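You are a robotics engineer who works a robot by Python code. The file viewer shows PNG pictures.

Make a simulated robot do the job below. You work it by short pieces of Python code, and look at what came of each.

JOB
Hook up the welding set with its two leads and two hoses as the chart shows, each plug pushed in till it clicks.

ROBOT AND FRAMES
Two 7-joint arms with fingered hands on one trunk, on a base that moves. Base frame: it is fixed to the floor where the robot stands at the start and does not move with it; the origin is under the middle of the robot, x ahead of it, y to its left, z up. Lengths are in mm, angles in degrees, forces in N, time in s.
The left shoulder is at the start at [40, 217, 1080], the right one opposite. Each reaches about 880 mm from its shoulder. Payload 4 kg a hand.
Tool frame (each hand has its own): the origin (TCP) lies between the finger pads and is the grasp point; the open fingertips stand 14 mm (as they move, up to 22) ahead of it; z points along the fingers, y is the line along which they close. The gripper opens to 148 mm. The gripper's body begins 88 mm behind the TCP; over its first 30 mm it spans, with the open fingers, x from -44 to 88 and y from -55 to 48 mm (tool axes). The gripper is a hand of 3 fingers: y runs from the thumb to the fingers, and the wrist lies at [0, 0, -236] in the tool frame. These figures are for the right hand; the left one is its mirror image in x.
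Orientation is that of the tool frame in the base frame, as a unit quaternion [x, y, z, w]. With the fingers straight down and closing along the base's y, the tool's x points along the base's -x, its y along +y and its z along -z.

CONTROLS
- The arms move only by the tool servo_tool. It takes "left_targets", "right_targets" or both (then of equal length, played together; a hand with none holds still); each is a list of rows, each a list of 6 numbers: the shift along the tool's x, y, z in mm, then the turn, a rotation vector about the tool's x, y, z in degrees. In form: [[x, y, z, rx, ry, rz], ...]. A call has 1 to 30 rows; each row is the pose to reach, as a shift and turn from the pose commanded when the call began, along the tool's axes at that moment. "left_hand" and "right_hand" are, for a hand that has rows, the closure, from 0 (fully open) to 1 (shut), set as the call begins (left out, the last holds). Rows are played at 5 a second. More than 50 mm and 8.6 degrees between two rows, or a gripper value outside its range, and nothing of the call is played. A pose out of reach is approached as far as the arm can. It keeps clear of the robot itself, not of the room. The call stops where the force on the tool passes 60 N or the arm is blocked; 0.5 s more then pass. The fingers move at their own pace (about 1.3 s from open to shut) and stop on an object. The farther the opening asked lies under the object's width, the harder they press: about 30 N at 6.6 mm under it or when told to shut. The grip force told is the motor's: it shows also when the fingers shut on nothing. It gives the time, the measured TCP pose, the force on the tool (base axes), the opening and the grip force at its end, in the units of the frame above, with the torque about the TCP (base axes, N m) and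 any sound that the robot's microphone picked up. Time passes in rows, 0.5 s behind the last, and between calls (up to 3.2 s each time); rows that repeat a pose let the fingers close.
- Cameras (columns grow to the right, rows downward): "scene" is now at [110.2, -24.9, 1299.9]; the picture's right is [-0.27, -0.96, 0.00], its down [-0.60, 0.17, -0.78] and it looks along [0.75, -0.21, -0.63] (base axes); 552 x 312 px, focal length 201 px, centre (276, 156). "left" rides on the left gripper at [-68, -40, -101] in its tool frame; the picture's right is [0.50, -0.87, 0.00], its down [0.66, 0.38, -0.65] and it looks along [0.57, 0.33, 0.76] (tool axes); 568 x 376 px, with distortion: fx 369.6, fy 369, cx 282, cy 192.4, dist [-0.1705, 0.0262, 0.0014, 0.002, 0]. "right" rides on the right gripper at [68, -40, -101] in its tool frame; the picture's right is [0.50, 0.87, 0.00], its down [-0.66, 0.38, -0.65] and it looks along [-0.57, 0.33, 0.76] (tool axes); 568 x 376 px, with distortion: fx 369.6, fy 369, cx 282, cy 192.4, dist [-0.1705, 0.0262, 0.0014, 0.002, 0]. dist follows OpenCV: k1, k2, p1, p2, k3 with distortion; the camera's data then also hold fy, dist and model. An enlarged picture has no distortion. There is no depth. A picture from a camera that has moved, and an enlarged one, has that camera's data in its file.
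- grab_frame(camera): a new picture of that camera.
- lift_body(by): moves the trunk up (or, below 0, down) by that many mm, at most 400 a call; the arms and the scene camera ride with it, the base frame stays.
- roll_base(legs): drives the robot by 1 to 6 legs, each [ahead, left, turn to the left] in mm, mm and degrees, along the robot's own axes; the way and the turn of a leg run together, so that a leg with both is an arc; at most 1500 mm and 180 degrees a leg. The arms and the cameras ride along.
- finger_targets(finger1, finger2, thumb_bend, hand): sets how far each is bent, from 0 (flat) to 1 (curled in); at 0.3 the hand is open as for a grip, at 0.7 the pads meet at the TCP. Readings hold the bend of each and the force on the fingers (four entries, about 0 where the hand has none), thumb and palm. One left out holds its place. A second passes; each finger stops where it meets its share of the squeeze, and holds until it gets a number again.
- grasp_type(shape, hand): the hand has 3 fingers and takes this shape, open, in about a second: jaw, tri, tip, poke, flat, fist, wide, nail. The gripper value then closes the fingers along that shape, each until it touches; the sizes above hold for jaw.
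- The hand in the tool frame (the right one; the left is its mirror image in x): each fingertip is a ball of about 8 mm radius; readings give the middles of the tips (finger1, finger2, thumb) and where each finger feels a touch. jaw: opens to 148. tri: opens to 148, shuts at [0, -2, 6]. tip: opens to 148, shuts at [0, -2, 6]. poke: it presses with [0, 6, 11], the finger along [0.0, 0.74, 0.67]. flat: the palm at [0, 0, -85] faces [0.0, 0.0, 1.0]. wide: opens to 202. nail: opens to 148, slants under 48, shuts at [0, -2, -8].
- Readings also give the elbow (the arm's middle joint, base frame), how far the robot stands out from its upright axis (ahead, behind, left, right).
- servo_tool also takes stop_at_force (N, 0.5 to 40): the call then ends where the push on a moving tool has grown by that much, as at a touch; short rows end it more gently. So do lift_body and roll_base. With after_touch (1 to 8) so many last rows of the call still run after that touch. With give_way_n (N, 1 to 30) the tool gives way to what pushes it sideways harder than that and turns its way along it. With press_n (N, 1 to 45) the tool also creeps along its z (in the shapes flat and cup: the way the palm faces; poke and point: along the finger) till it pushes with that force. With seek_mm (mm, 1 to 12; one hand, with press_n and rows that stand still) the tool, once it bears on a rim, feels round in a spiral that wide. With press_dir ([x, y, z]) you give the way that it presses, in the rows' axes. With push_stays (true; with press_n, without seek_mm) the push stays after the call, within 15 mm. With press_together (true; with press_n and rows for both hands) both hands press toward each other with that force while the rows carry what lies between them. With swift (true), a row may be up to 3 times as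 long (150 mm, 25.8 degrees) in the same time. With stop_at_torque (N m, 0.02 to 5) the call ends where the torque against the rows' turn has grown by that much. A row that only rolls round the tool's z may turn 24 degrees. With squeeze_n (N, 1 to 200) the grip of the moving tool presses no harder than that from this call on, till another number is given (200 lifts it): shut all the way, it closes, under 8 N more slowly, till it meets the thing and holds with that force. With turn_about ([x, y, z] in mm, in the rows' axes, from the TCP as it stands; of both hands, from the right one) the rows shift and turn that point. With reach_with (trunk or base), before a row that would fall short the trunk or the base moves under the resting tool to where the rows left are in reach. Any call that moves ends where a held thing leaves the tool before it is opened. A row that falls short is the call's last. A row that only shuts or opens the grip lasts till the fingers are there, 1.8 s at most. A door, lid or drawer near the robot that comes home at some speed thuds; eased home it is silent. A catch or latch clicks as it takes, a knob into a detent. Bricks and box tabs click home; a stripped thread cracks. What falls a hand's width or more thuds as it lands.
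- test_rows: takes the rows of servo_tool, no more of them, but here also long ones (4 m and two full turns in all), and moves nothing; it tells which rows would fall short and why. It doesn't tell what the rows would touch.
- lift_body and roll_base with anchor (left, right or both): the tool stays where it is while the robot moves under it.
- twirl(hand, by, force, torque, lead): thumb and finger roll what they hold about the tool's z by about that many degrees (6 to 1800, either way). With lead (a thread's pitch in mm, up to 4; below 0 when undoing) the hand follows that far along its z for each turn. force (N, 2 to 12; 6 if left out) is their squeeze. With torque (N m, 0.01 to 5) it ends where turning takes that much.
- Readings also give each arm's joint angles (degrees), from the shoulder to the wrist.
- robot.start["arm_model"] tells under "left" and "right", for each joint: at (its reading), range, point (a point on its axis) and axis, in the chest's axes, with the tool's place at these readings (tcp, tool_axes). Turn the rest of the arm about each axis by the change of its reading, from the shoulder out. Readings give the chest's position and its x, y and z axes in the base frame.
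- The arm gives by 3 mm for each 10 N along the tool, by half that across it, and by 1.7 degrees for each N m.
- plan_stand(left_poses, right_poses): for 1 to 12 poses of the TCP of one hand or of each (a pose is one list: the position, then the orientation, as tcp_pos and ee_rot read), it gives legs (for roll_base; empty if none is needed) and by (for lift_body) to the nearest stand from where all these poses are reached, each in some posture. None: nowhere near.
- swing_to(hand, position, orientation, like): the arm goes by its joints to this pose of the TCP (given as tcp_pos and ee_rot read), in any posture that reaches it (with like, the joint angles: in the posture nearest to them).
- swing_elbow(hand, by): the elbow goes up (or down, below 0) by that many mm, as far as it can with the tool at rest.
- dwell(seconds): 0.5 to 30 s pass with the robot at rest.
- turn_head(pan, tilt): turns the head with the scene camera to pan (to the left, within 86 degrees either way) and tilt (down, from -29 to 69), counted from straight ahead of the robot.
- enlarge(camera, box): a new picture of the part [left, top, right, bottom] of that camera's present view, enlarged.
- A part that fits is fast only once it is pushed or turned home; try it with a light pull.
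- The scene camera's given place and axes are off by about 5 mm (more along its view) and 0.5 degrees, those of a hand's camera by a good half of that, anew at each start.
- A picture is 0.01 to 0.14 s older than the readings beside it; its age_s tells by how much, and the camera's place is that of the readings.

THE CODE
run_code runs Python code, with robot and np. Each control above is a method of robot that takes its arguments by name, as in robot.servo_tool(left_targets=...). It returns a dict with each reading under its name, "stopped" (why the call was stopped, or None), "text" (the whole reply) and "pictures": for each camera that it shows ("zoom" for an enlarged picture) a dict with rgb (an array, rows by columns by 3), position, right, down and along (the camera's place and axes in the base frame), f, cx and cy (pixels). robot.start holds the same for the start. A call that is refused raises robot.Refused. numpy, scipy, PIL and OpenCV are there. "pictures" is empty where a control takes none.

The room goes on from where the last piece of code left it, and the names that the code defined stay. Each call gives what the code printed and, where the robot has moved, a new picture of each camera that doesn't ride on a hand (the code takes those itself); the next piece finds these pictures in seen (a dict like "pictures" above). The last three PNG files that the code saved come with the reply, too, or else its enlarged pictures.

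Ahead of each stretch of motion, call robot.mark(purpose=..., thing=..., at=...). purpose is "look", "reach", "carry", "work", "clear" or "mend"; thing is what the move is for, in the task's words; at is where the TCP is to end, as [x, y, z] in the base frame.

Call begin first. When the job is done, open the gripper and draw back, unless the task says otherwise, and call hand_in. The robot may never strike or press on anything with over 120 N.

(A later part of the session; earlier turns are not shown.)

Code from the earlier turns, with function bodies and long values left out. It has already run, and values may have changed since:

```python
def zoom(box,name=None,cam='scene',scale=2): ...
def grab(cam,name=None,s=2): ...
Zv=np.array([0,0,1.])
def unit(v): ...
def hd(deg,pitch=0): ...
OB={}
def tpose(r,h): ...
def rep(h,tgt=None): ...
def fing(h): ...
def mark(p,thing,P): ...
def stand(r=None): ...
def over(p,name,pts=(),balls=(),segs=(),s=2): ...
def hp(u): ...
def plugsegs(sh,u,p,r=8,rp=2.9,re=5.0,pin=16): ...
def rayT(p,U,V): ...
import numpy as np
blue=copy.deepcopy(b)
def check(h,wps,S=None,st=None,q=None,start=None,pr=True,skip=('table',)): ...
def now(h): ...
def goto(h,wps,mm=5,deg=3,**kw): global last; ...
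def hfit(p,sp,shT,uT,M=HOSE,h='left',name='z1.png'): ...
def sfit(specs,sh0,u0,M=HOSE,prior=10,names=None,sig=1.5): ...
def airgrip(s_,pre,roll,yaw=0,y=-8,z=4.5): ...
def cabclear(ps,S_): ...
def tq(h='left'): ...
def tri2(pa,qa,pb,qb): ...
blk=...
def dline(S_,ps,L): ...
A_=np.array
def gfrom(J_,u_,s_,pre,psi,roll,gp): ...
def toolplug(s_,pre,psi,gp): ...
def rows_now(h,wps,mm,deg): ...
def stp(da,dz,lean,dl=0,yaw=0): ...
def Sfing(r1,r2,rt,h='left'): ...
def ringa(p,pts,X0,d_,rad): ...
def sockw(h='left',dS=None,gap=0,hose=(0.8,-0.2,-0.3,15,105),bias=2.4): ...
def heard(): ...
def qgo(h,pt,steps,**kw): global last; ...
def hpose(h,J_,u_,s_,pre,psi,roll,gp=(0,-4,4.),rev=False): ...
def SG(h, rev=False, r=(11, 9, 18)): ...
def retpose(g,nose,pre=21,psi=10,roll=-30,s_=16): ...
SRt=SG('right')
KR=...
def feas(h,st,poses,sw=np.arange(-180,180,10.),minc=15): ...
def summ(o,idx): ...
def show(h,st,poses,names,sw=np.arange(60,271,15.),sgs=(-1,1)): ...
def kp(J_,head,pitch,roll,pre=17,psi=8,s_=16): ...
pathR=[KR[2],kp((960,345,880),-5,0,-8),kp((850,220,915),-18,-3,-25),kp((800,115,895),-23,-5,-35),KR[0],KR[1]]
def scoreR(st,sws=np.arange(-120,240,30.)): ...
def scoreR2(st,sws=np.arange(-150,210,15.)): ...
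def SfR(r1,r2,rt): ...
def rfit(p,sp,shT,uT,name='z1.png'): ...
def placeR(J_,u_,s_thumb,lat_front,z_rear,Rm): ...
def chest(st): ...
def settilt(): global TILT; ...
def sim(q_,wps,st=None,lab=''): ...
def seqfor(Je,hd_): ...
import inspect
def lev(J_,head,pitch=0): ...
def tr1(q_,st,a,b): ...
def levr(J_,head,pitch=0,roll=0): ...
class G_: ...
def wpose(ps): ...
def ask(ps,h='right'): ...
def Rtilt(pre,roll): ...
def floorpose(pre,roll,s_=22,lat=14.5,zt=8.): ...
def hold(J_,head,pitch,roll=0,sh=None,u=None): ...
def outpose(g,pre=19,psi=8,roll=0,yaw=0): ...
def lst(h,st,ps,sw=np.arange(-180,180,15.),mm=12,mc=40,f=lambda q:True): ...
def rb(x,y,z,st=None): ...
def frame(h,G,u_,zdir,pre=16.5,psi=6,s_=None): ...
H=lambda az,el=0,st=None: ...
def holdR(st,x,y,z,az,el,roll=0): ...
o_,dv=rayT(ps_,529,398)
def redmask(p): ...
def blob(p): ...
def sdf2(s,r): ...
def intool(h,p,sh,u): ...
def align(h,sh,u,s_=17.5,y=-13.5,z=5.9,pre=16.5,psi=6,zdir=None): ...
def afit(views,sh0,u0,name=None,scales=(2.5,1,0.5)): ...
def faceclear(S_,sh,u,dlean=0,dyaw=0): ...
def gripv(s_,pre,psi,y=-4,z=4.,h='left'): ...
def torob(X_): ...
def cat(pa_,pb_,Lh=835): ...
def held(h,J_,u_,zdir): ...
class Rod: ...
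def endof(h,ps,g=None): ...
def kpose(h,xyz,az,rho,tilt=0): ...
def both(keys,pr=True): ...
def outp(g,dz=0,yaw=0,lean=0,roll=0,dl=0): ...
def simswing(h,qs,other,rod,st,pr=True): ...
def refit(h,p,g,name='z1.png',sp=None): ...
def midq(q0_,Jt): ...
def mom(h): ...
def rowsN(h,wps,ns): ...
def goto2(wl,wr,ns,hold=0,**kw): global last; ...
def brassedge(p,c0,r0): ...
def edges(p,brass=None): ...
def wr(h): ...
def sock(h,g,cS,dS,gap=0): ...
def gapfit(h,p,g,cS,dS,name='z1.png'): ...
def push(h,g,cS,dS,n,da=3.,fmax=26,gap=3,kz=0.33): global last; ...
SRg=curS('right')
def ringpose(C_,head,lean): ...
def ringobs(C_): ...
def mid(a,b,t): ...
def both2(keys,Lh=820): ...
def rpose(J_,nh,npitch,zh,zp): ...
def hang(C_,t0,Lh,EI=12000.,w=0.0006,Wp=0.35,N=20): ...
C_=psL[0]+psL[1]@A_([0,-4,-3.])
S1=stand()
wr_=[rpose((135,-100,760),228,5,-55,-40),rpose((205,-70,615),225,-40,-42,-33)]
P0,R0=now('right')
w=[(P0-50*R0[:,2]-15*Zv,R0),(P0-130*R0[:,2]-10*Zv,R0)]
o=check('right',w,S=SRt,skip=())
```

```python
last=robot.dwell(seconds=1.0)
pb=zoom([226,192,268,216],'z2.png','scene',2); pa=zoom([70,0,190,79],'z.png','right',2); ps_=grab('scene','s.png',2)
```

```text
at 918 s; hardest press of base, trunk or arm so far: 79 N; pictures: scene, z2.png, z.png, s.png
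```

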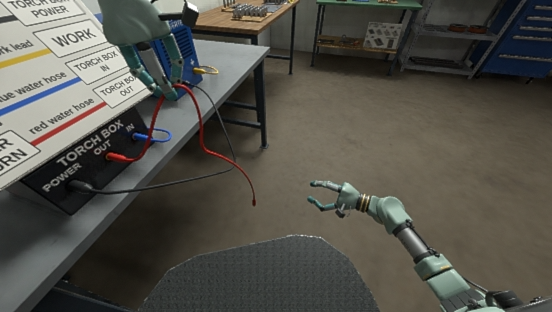

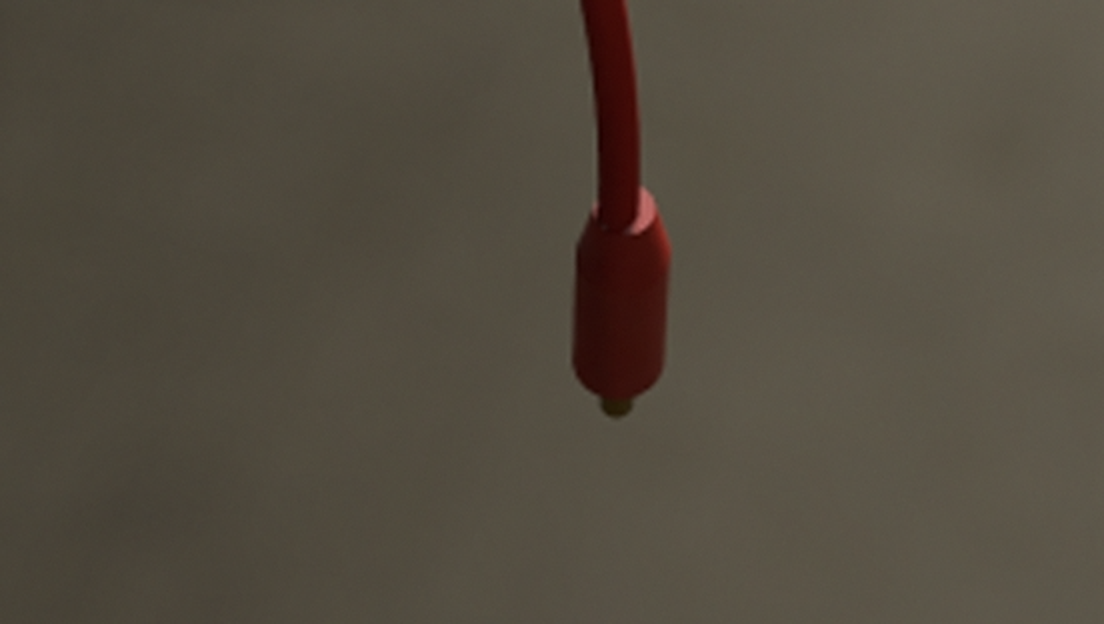

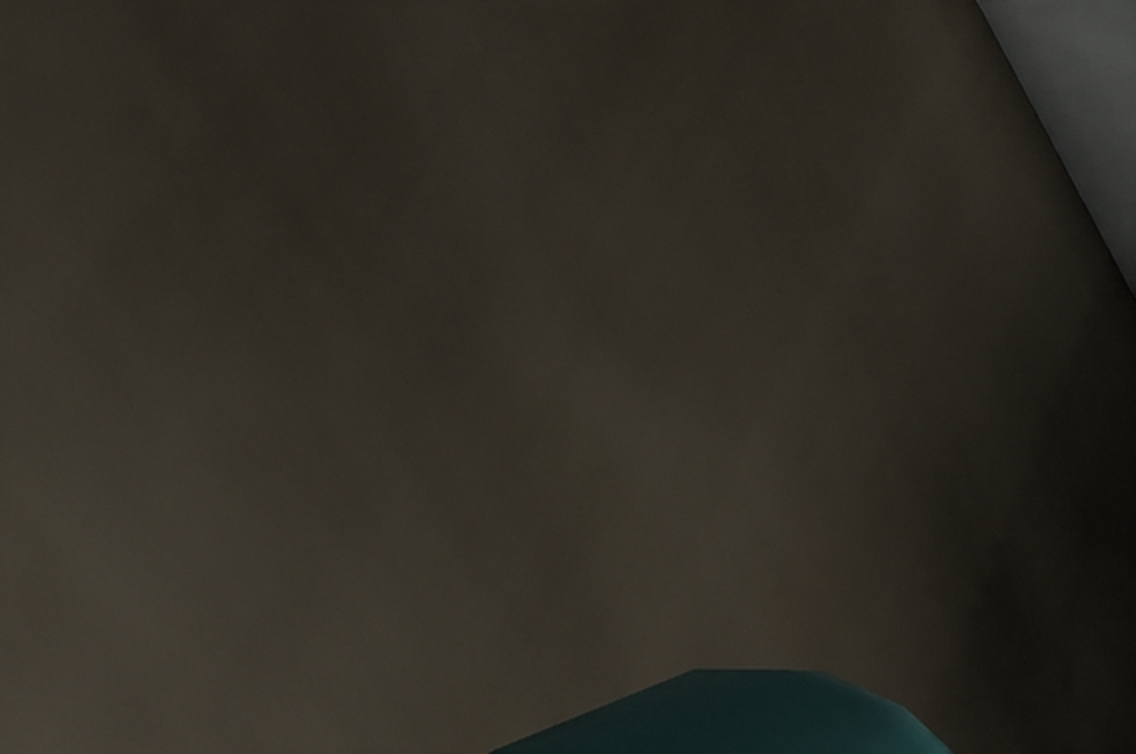

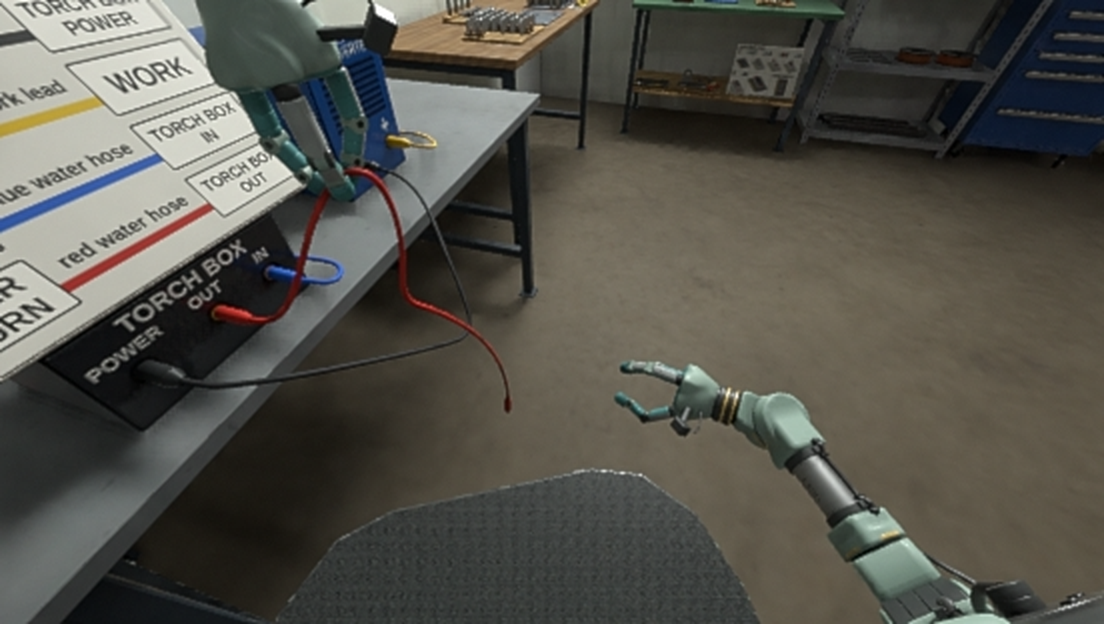

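```python
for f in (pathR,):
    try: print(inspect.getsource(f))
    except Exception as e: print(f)
print(KR)
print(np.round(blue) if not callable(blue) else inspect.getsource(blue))
o_,dv=rayT(pb,620,300); print(o_+unit(dv)*925)
print(SRt.shape, OB['cooler'],OB['coolhandle'])
```

```text
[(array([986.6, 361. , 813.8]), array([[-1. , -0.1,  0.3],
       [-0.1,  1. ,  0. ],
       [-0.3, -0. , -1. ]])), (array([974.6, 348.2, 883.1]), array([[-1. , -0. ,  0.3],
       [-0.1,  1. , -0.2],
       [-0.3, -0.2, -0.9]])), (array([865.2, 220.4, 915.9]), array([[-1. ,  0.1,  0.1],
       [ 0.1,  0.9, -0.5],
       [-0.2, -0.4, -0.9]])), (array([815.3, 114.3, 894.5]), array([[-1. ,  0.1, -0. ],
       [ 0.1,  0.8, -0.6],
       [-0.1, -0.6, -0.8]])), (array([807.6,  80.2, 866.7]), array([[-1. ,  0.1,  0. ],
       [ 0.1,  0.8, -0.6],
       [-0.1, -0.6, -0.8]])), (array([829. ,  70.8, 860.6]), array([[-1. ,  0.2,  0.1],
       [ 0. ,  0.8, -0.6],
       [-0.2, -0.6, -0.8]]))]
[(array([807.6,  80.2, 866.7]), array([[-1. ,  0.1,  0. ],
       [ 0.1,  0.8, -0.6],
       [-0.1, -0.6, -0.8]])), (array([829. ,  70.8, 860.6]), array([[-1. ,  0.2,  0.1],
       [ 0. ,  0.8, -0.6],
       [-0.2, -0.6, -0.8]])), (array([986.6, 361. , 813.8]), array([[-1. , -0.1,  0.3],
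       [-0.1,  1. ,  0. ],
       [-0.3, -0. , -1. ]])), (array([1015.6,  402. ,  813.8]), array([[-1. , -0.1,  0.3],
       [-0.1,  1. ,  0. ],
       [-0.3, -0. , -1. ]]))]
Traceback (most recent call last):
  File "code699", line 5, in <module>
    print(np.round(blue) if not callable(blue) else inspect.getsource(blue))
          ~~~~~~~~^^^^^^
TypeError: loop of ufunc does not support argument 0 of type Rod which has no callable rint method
at 918 s; hardest press of base, trunk or arm so far: 79 N; pictures: none, as the robot has not moved
```

```python
import inspect
p0=grab('scene','s0.png',2)
pb=zoom([222,171,282,231],'s1.png')
print(last['right_tcp_pos'],tpose(last,'right')[0],tpose(last,'left')[0])
print(np.round(last['right_joint angles']),np.round(last['left_joint angles']))
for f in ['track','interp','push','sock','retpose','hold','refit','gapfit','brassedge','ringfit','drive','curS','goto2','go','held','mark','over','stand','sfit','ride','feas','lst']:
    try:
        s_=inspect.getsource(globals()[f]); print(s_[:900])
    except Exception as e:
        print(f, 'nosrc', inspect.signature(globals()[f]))
```

```text
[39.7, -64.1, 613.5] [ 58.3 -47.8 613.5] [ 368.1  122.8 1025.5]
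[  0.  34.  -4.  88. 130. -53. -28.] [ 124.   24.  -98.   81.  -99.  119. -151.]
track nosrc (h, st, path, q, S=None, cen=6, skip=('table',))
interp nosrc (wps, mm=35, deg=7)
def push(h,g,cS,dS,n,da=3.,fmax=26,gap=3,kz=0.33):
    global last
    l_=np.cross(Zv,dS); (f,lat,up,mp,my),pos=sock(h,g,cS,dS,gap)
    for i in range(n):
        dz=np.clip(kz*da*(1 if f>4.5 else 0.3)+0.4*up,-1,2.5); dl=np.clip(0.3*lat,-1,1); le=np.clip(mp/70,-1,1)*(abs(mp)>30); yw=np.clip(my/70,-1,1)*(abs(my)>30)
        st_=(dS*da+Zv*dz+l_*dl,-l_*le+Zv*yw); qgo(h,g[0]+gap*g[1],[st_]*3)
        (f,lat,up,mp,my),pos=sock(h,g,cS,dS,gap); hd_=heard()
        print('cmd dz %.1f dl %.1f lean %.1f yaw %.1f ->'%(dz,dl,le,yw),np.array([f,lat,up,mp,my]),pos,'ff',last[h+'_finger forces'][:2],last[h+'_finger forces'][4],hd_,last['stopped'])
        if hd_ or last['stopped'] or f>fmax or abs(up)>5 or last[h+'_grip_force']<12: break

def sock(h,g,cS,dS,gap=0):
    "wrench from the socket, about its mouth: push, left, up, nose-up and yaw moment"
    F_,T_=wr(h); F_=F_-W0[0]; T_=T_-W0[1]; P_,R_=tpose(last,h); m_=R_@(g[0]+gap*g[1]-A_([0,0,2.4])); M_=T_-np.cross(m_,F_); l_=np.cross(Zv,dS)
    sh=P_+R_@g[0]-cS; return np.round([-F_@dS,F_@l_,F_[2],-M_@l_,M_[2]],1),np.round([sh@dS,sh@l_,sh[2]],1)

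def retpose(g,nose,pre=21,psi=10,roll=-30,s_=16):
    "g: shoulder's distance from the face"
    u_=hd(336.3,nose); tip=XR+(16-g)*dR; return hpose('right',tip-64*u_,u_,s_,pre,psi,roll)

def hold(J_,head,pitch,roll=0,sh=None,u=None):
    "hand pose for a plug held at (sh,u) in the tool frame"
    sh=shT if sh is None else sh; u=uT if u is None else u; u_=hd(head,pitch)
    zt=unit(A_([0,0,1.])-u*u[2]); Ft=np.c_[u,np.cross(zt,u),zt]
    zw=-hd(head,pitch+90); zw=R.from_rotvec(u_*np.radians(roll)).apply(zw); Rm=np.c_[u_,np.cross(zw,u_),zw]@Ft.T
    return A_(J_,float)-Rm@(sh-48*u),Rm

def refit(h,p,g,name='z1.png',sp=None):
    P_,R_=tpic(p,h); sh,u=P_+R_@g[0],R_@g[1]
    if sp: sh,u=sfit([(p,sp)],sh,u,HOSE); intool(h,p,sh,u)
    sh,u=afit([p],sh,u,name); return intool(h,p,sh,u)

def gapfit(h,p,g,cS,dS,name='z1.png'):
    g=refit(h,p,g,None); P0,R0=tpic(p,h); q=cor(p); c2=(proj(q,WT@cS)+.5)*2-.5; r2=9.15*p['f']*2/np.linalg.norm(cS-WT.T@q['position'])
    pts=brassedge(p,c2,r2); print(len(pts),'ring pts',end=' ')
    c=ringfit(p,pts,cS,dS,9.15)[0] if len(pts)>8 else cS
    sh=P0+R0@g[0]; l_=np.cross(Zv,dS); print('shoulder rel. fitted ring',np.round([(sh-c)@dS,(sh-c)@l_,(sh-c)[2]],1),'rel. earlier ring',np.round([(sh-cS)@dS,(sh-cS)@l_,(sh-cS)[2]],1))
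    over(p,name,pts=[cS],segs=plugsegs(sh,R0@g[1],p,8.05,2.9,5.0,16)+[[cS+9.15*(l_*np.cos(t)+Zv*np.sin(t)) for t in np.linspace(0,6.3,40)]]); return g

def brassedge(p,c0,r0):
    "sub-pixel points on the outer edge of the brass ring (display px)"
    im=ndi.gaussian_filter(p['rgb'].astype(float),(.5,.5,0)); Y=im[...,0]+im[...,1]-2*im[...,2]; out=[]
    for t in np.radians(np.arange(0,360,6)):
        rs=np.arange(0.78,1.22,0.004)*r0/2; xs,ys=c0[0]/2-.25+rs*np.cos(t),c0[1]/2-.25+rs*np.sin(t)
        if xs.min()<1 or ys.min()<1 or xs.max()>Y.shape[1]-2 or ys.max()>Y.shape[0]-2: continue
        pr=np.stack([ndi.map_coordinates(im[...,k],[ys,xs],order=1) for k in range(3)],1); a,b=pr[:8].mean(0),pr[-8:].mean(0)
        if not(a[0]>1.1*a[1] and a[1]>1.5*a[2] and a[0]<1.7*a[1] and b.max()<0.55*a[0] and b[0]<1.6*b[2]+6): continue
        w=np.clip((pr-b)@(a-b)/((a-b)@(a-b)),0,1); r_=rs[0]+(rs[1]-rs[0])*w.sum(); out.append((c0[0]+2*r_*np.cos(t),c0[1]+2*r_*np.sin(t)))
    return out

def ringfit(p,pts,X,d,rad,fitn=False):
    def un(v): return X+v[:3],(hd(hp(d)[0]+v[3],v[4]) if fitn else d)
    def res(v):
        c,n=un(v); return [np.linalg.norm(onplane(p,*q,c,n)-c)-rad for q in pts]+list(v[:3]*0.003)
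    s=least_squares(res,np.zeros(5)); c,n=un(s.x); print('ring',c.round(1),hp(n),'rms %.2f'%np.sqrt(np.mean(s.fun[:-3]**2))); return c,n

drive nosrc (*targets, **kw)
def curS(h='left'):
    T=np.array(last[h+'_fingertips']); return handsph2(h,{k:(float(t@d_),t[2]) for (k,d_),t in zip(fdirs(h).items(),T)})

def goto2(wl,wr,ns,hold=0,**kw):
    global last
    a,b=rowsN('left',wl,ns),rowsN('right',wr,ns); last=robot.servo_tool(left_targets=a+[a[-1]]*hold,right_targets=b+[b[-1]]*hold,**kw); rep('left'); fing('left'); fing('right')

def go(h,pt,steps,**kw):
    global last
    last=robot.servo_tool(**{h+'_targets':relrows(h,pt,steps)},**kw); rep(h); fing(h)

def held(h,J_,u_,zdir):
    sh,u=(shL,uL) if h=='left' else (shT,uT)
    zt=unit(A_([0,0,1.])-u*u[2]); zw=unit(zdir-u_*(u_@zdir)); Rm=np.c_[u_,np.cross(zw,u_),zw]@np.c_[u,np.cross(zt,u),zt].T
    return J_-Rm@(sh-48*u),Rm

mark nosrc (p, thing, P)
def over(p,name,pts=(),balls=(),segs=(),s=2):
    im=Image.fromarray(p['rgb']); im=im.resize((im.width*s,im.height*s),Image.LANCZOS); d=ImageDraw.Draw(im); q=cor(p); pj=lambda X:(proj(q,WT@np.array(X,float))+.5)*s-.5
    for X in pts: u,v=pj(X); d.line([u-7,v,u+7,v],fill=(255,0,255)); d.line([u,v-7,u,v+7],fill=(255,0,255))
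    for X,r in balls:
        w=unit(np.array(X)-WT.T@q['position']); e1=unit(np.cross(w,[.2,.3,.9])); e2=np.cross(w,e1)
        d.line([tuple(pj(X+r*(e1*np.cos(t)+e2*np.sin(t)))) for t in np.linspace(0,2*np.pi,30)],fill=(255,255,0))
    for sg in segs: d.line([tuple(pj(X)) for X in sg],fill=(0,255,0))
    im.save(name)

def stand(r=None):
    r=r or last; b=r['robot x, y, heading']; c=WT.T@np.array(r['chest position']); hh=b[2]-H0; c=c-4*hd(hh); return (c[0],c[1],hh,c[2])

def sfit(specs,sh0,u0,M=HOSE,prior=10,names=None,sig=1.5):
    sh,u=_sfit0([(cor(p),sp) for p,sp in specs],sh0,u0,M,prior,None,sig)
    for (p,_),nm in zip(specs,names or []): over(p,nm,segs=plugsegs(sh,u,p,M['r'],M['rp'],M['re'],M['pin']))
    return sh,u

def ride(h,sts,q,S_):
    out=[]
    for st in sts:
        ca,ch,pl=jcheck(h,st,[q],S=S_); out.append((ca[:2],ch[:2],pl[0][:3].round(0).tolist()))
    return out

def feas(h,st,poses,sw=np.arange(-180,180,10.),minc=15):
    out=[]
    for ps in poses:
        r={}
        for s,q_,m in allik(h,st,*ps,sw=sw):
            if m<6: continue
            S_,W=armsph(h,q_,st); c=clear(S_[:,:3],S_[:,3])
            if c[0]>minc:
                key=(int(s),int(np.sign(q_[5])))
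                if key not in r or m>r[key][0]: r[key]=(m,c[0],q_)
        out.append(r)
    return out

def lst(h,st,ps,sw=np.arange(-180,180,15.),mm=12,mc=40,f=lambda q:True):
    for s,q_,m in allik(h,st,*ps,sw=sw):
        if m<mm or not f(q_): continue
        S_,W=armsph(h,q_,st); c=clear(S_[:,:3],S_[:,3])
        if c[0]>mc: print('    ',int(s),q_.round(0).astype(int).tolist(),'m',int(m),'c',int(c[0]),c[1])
at 922 s; hardest press of base, trunk or arm so far: 79 N; pictures: s0.png, s1.png
```

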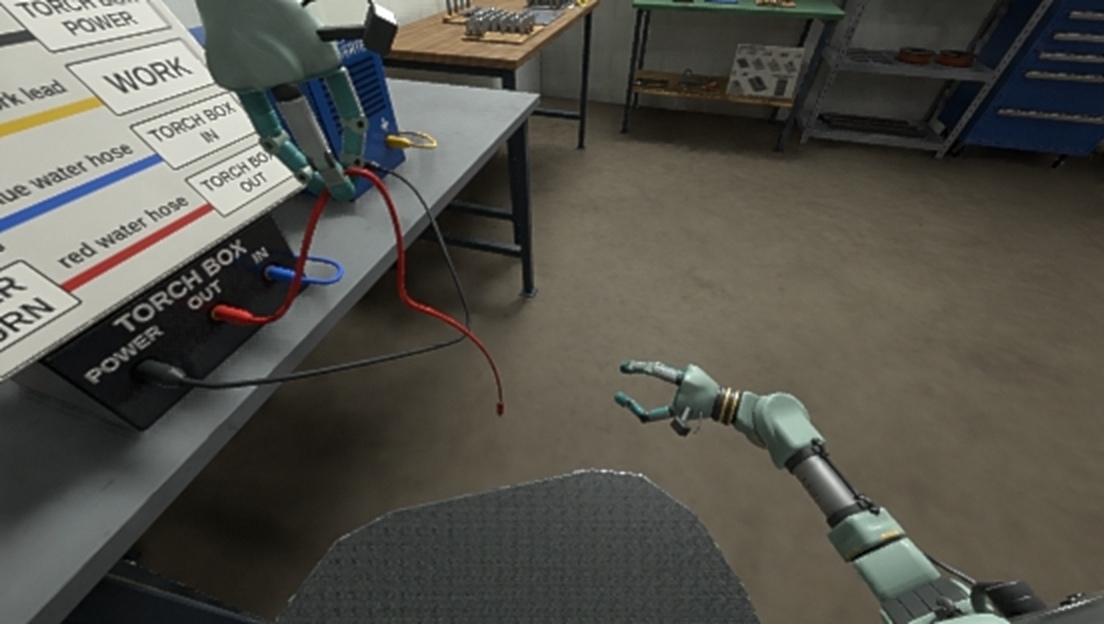

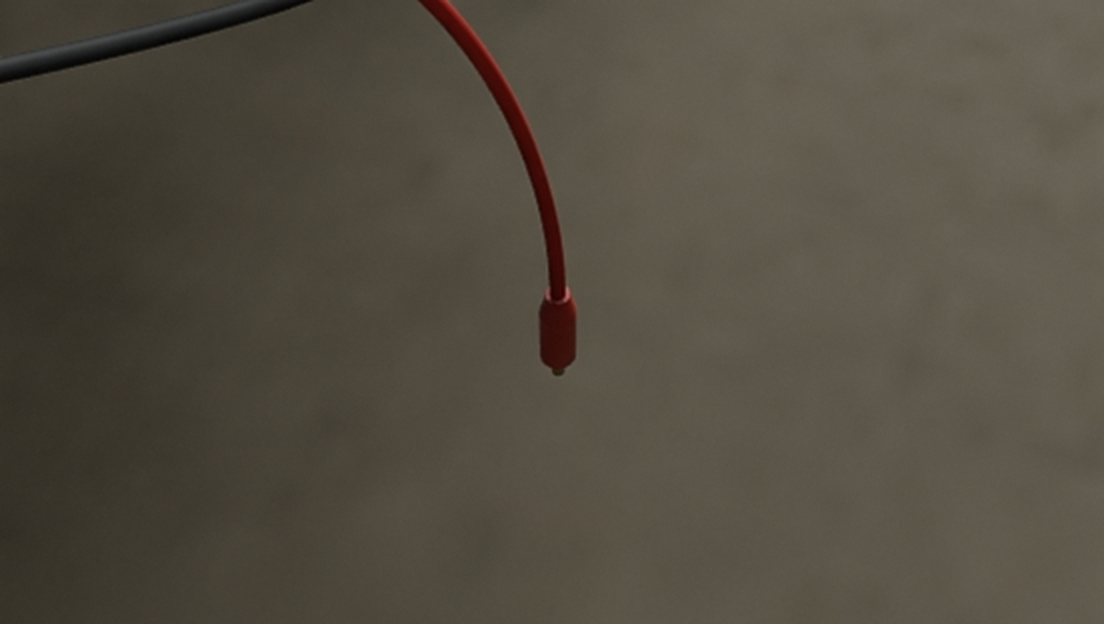

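```python
pb2=zoom([222,171,282,231],'s1.png')
pr_=grab('right','s2.png',2)
pl_=grab('left','s3.png',2)
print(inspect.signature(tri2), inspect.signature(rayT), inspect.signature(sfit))
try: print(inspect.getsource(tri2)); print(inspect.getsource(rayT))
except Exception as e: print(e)
```

```text
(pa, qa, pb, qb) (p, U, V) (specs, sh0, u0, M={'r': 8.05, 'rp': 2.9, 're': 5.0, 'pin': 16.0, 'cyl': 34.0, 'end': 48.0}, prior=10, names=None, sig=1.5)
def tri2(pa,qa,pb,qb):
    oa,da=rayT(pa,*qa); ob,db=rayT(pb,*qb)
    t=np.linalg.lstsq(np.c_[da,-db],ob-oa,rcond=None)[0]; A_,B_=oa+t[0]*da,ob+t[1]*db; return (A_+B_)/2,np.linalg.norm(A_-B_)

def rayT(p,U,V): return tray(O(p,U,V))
at 922 s; hardest press of base, trunk or arm so far: 79 N; pictures: s1.png, s2.png, s3.png
```

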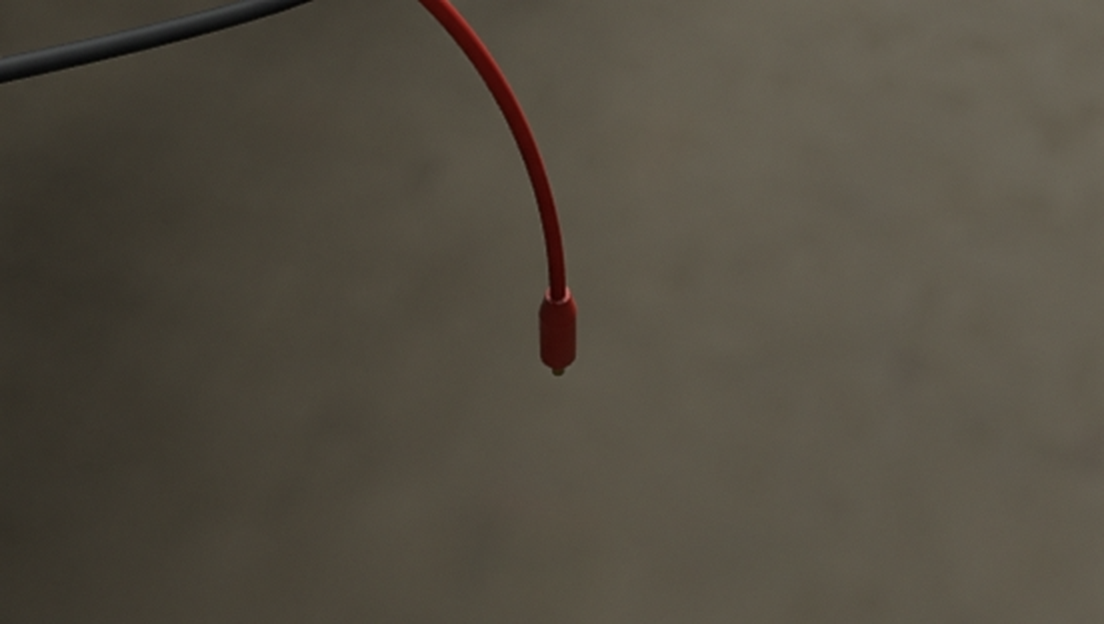

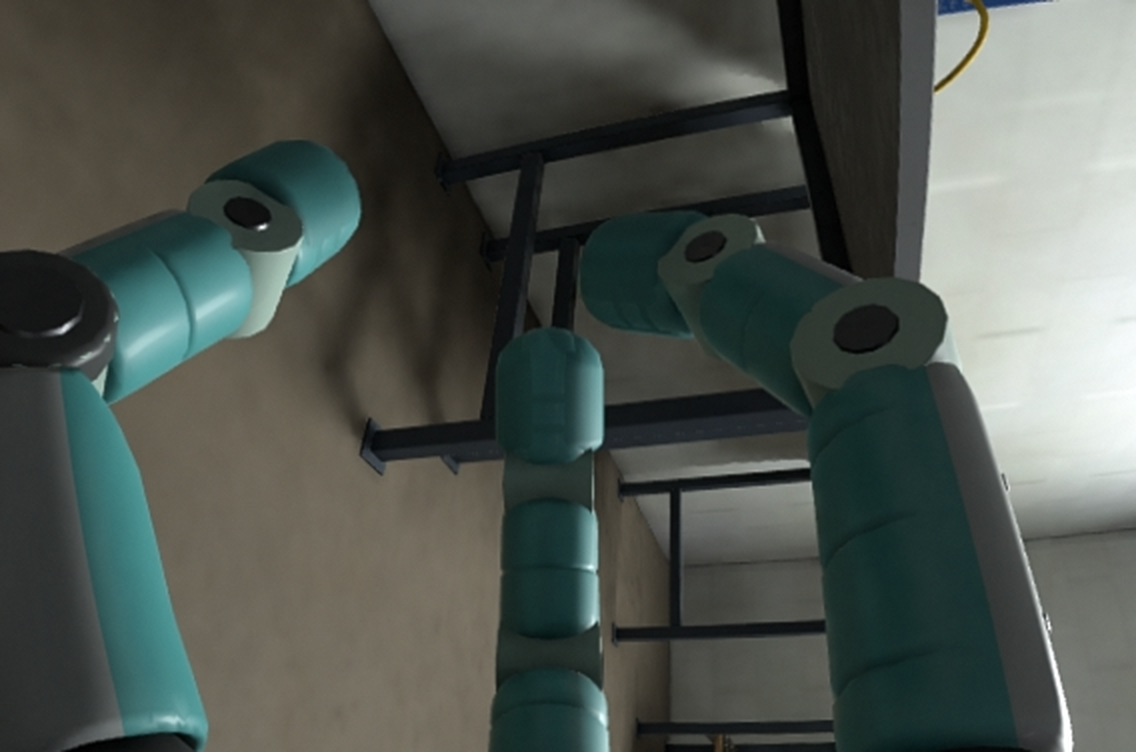

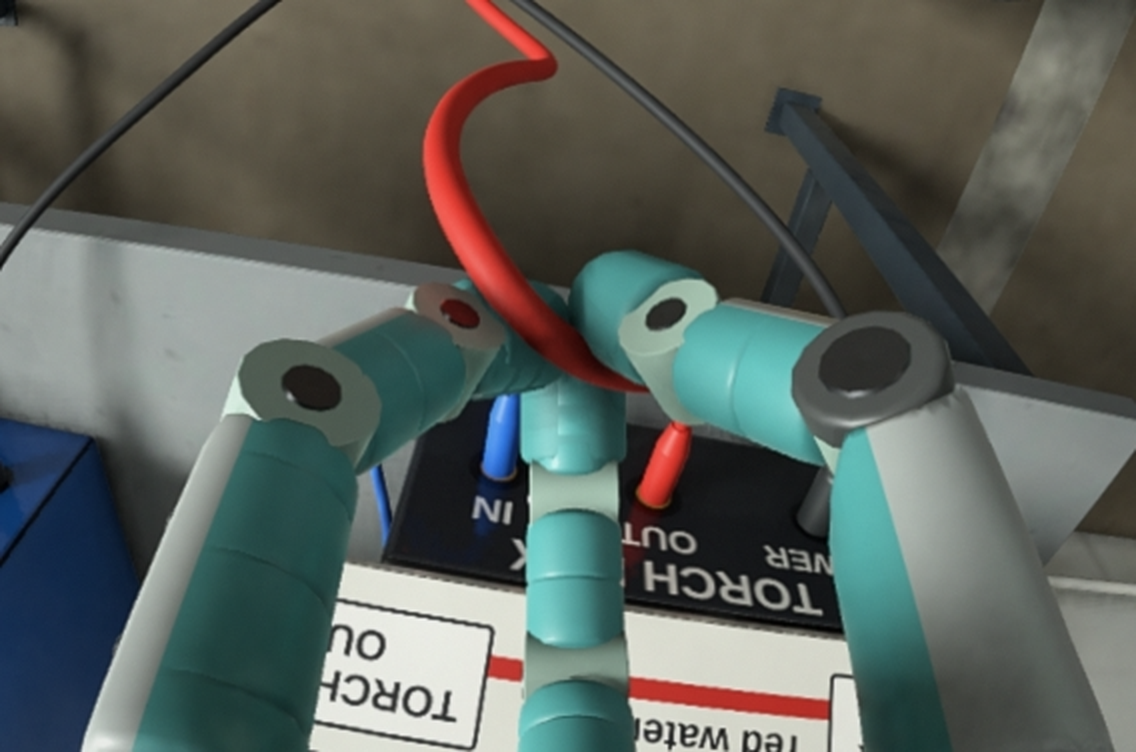

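```python
o_,d_=rayT(pb2,557,358); d_=unit(d_)
for dist in (900,925,950): print(dist,(o_+dist*d_).round(1))
sh0=o_+925*d_
sh,u=afit([pb2],sh0,-Zv+0.0,'s1.png')
print(sh.round(1),hp(u),np.linalg.norm(sh-o_))
over(pr_,'s2.png',segs=plugsegs(sh,u,pr_,8.05,2.9,5.0,16),pts=[o_+x*d_ for x in (850,900,950,1000)])
print(stand())
```

```text
900 [298.2  -7.2 440.8]
925 [304.5 -18.7 419.5]
950 [310.7 -30.2 398.2]
afit inliers 27 rms 0.39
[324.6 -56.9 352.5] (89.5, -80.0) 1004.7101033189326
(np.float64(37.22744405609051), np.float64(513.616539061024), np.float64(-61.5939390027835), np.float64(1001.2))
at 922 s; hardest press of base, trunk or arm so far: 79 N; pictures: s1.png, s2.png
```

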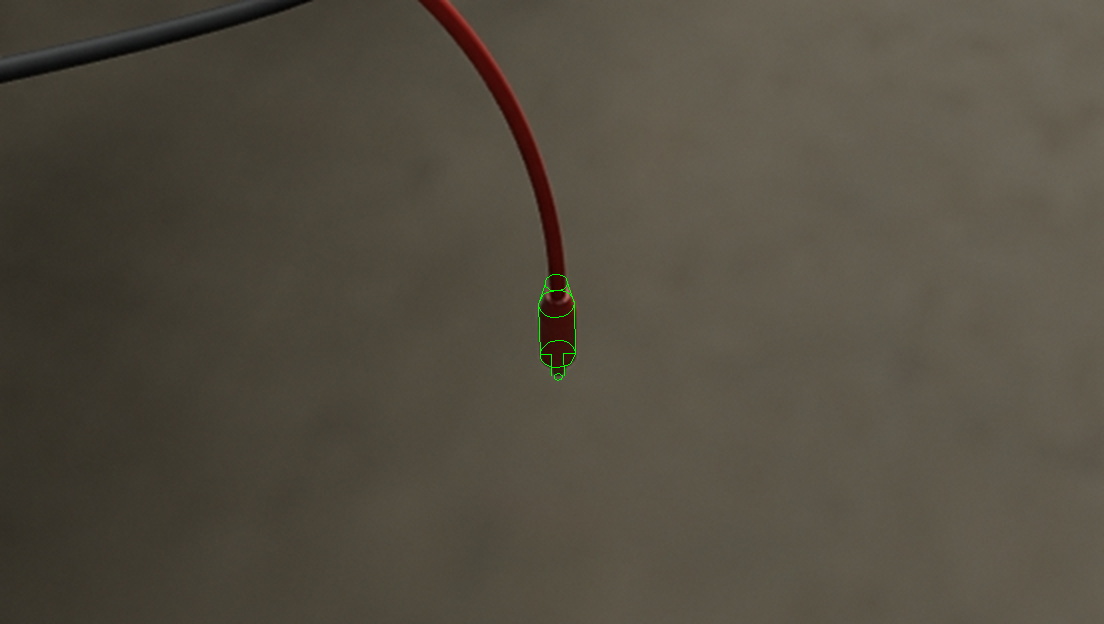

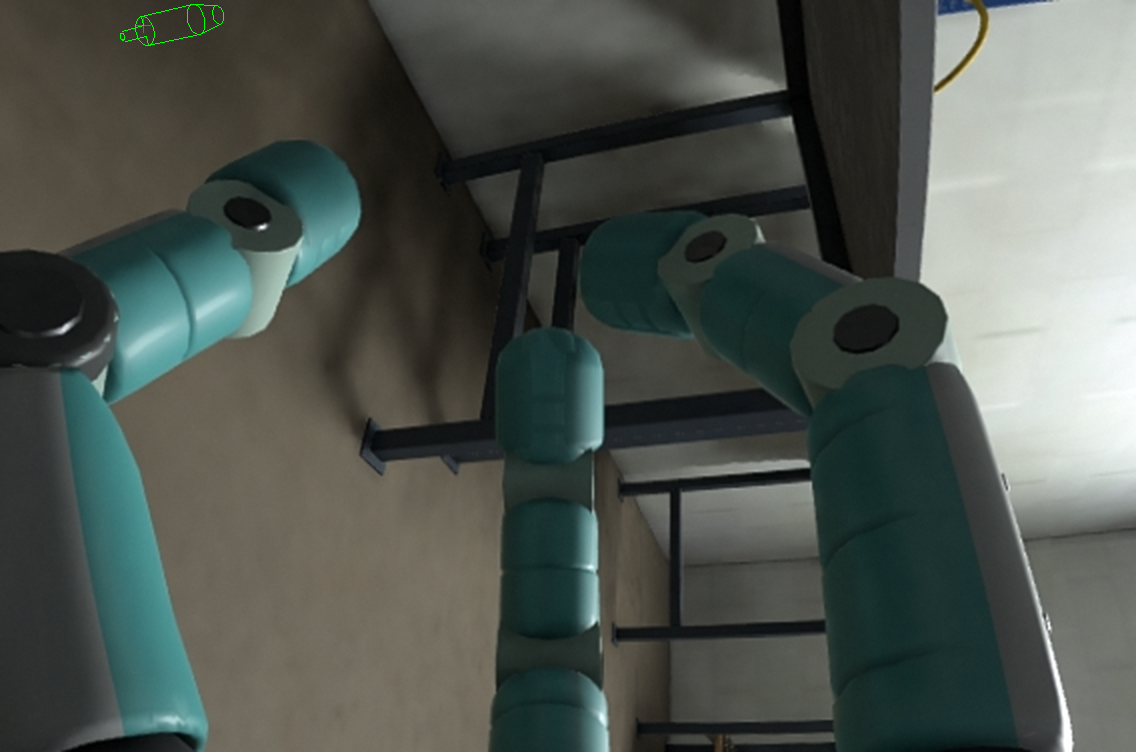

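```python
def widths(p,rows,x0,x1):
    im=p['rgb'].astype(float); out=[]
    for y in rows:
        g=im[y,x0:x1,1]; bg=(g[:3].mean()+g[-3:].mean())/2; fg=np.sort(g)[:8].mean()
        w=np.clip((bg-g)/(bg-fg),0,1); out.append((y,round(w.sum(),2),round((w*np.arange(x0,x1)).sum()/w.sum(),2)))
    return out
Ws=[widths(zoom([226,176,278,228]),range(150,184,4),245,310) for k in range(1)]
pz=zoom([226,176,278,228],'s1.png')
print(pz['f'],pz['cx'],pz['cy'],pz['rgb'].shape,pz['along'],p0['along'])
print(Ws)
```

```text
1206.3 420.0 -120.0 (312, 552, 3) [-0.  -0.7 -0.7] [-0.  -0.7 -0.7]
[[(150, np.float64(20.8), np.float64(278.01)), (154, np.float64(20.78), np.float64(278.28)), (158, np.float64(20.71), np.float64(277.86)), (162, np.float64(20.83), np.float64(277.88)), (166, np.float64(20.79), np.float64(277.79)), (170, np.float64(20.76), np.float64(277.78)), (174, np.float64(20.76), np.float64(277.65)), (178, np.float64(18.09), np.float64(277.49)), (182, np.float64(9.07), np.float64(276.23))]]
at 922 s; hardest press of base, trunk or arm so far: 79 N; pictures: s1.png
```

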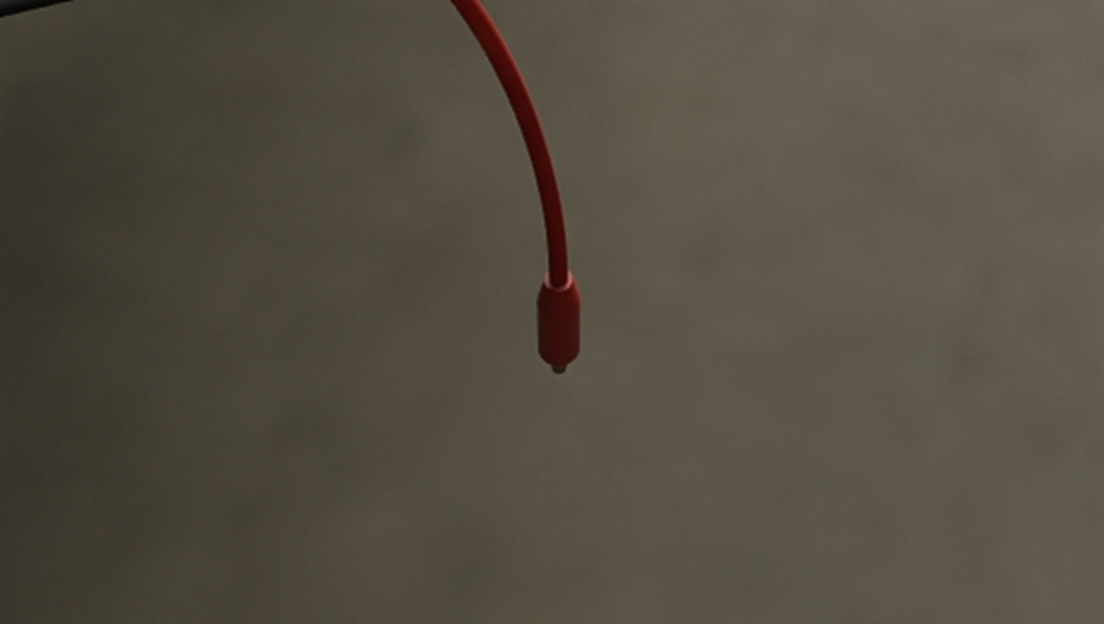

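```python
print(tri2(p0,(403,298),pl_,(548,66)))
print(tri2(p0,(440,318),pl_,(478,3)))
o_,d_=rayT(pz,559,352); d_=unit(d_)
print('cam',o_.round(0),hp(d_))
for dist in (880,910,940,970): print(dist,(o_+dist*d_).round(1))
# plug attitude from length in picture
sp_={'tip':(559,371),'J':(559,279)}
oj,dj=rayT(pz,559,279); ot,dt=rayT(pz,559,369)
Jp=oj+905*unit(dj)
for dd in np.arange(935,970,5):
    T=ot+dd*unit(dt); print(dd,round(np.linalg.norm(T-Jp),1),hp(unit(T-Jp)))
st=stand()
for z in (440,):
  G=A_([302,-15,z+15.])
  for zz in (-45,-30,-15,0):
    print('G',G,'zdir',zz); lst('right',st,frame('right',G,-Zv+1e-4*hd(0),hd(zz)),mm=8,mc=30)
```

```text
(array([359.5, 103.6, 858.5]), np.float64(1.8662926146214356))
(array([349.8,  63.7, 784. ]), np.float64(11.146796667863807))
cam [  73.  407. 1208.] (298.4, -58.4)
880 [292.9   1.6 458. ]
910 [300.4 -12.2 432.4]
940 [307.8 -26.1 406.9]
970 [315.3 -39.9 381.3]
935 44.1 (95.0, -74.1)
940 47.7 (88.9, -78.2)
945 51.5 (79.2, -81.5)
950 55.6 (62.8, -84.0)
955 59.7 (36.6, -85.3)
960 64.0 (6.9, -85.4)
965 68.4 (345.4, -84.5)
G [302. -15. 455.] zdir -45
     -15 [10, -10, -7, 57, 135, -8, -58] m 12 c 382 table
     -15 [10, -10, -7, 57, -49, 8, 118] m 12 c 382 table
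     0 [12, -4, -20, 57, -136, -7, -135] m 18 c 382 table
     0 [12, -4, -20, 57, 40, 7, 41] m 18 c 382 table
     15 [14, 1, -34, 57, -98, -15, -157] m 15 c 382 table
     15 [14, 1, -34, 57, 74, 15, 16] m 24 c 382 table
     30 [18, 6, -48, 57, -81, -25, -156] m 15 c 382 table
     30 [18, 6, -48, 57, 87, 25, 11] m 28 c 382 table
     45 [23, 9, -62, 57, -68, -34, -151] m 20 c 382 table
     45 [23, 9, -62, 57, 95, 34, 11] m 32 c 382 table
     60 [29, 11, -77, 57, -57, -43, -144] m 27 c 382 table
     60 [29, 11, -77, 57, 101, 43, 13] m 34 c 382 table
     75 [36, 12, -92, 57, -46, -51, -137] m 35 c 382 table
     75 [36, 12, -92, 57, 107, 51, 16] m 35 c 382 table
     90 [42, 11, -107, 57, -35, -59, -128] m 34 c 382 table
     90 [42, 11, -107, 57, 113, 59, 20] m 34 c 382 table
     105 [47, 8, -121, 57, -24, -66, -119] m 25 c 382 table
     105 [47, 8, -121, 57, 120, 66, 25] m 25 c 382 table
     120 [52, 5, -136, 57, -13, -72, -110] m 11 c 382 table
     120 [52, 5, -136, 57, 127, 72, 30] m 11 c 382 table
G [302. -15. 455.] zdir -30
     -30 [14, -15, 17, 54, 87, -41, -15] m 8 c 412 table
     -30 [14, -15, 17, 54, -114, 41, 144] m 8 c 412 table
     -15 [13, -9, 3, 54, 96, -32, -15] m 14 c 412 table
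     -15 [13, -9, 3, 54, -100, 32, 148] m 14 c 412 table
     0 [14, -3, -11, 54, 108, -23, -19] m 20 c 412 table
     0 [14, -3, -11, 54, -83, 23, 149] m 20 c 412 table
     15 [16, 3, -25, 54, 130, -15, -33] m 25 c 412 table
     15 [16, 3, -25, 54, -57, 15, 140] m 25 c 412 table
     30 [19, 8, -39, 54, -7, 10, 104] m 30 c 412 table
     45 [23, 12, -53, 54, -128, -14, -111] m 34 c 412 table
     45 [23, 12, -53, 54, 45, 14, 63] m 34 c 412 table
     60 [28, 15, -68, 54, -100, -21, -123] m 37 c 412 table
     60 [28, 15, -68, 54, 69, 21, 47] m 37 c 412 table
     75 [34, 16, -84, 54, -82, -30, -123] m 39 c 412 table
     75 [34, 16, -84, 54, 82, 30, 42] m 39 c 412 table
     90 [40, 16, -99, 54, -68, -39, -119] m 38 c 412 table
     90 [40, 16, -99, 54, 92, 39, 41] m 38 c 412 table
     105 [46, 14, -115, 54, -56, -48, -113] m 32 c 412 table
     105 [46, 14, -115, 54, 99, 48, 42] m 32 c 412 table
     120 [51, 11, -130, 54, -44, -56, -106] m 17 c 412 table
     120 [51, 11, -130, 54, 106, 56, 45] m 17 c 412 table
G [302. -15. 455.] zdir -15
     -45 [26, -15, 40, 43, 76, -68, -14] m 8 c 421 table
     -45 [26, -15, 40, 43, -142, 68, 128] m 8 c 421 table
     -30 [23, -11, 25, 43, 86, -62, -13] m 12 c 430 table
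     -30 [23, -11, 25, 43, -128, 62, 134] m 12 c 430 table
     -15 [22, -6, 11, 43, 96, -55, -13] m 16 c 430 table
     -15 [22, -6, 11, 43, -113, 55, 138] m 16 c 430 table
     0 [21, -1, -3, 43, 107, -47, -15] m 21 c 430 table
     0 [21, -1, -3, 43, -98, 47, 141] m 21 c 430 table
     15 [22, 3, -18, 43, 121, -40, -19] m 26 c 430 table
     15 [22, 3, -18, 43, -80, 40, 140] m 26 c 430 table
     30 [24, 8, -32, 43, 137, -34, -26] m 26 c 430 table
     30 [24, 8, -32, 43, -60, 34, 136] m 30 c 430 table
     45 [27, 11, -47, 43, -36, 29, 127] m 34 c 430 table
     60 [31, 14, -62, 43, -9, 27, 114] m 36 c 430 table
     75 [36, 16, -77, 43, -147, -29, -67] m 16 c 430 table
     75 [36, 16, -77, 43, 18, 29, 99] m 38 c 430 table
     90 [41, 16, -93, 43, -123, -33, -77] m 38 c 430 table
     90 [41, 16, -93, 43, 40, 33, 86] m 38 c 431 table
     105 [45, 15, -109, 43, -102, -39, -81] m 38 c 430 table
     105 [45, 15, -109, 43, 58, 39, 79] m 38 c 431 table
     120 [50, 13, -124, 43, -84, -46, -82] m 23 c 430 table
     120 [50, 13, -124, 43, 71, 46, 74] m 23 c 431 table
     135 [53, 10, -139, 43, -69, -54, -80] m 8 c 428 table
     135 [53, 10, -139, 43, 83, 54, 72] m 8 c 429 table
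G [302. -15. 455.] zdir 0
at 922 s; hardest press of base, trunk or arm so far: 79 N; pictures: none, as the robot has not moved
```

```python
pc=zoom([205,140,265,200],'s1.png')
pd=zoom([200,0,320,70],'s2.png','left')
print(np.round(blk,0))
```

```text
[[ 446. -120.  805.]
 [ 380.  -20.  745.]
 [ 358.   89.  733.]
 [ 378.  144.  771.]
 [ 386.  165.  786.]
 [ 430.  235.  835.]
 [ 490.  280.  858.]]
at 922 s; hardest press of base, trunk or arm so far: 79 N; pictures: s1.png, s2.png
```

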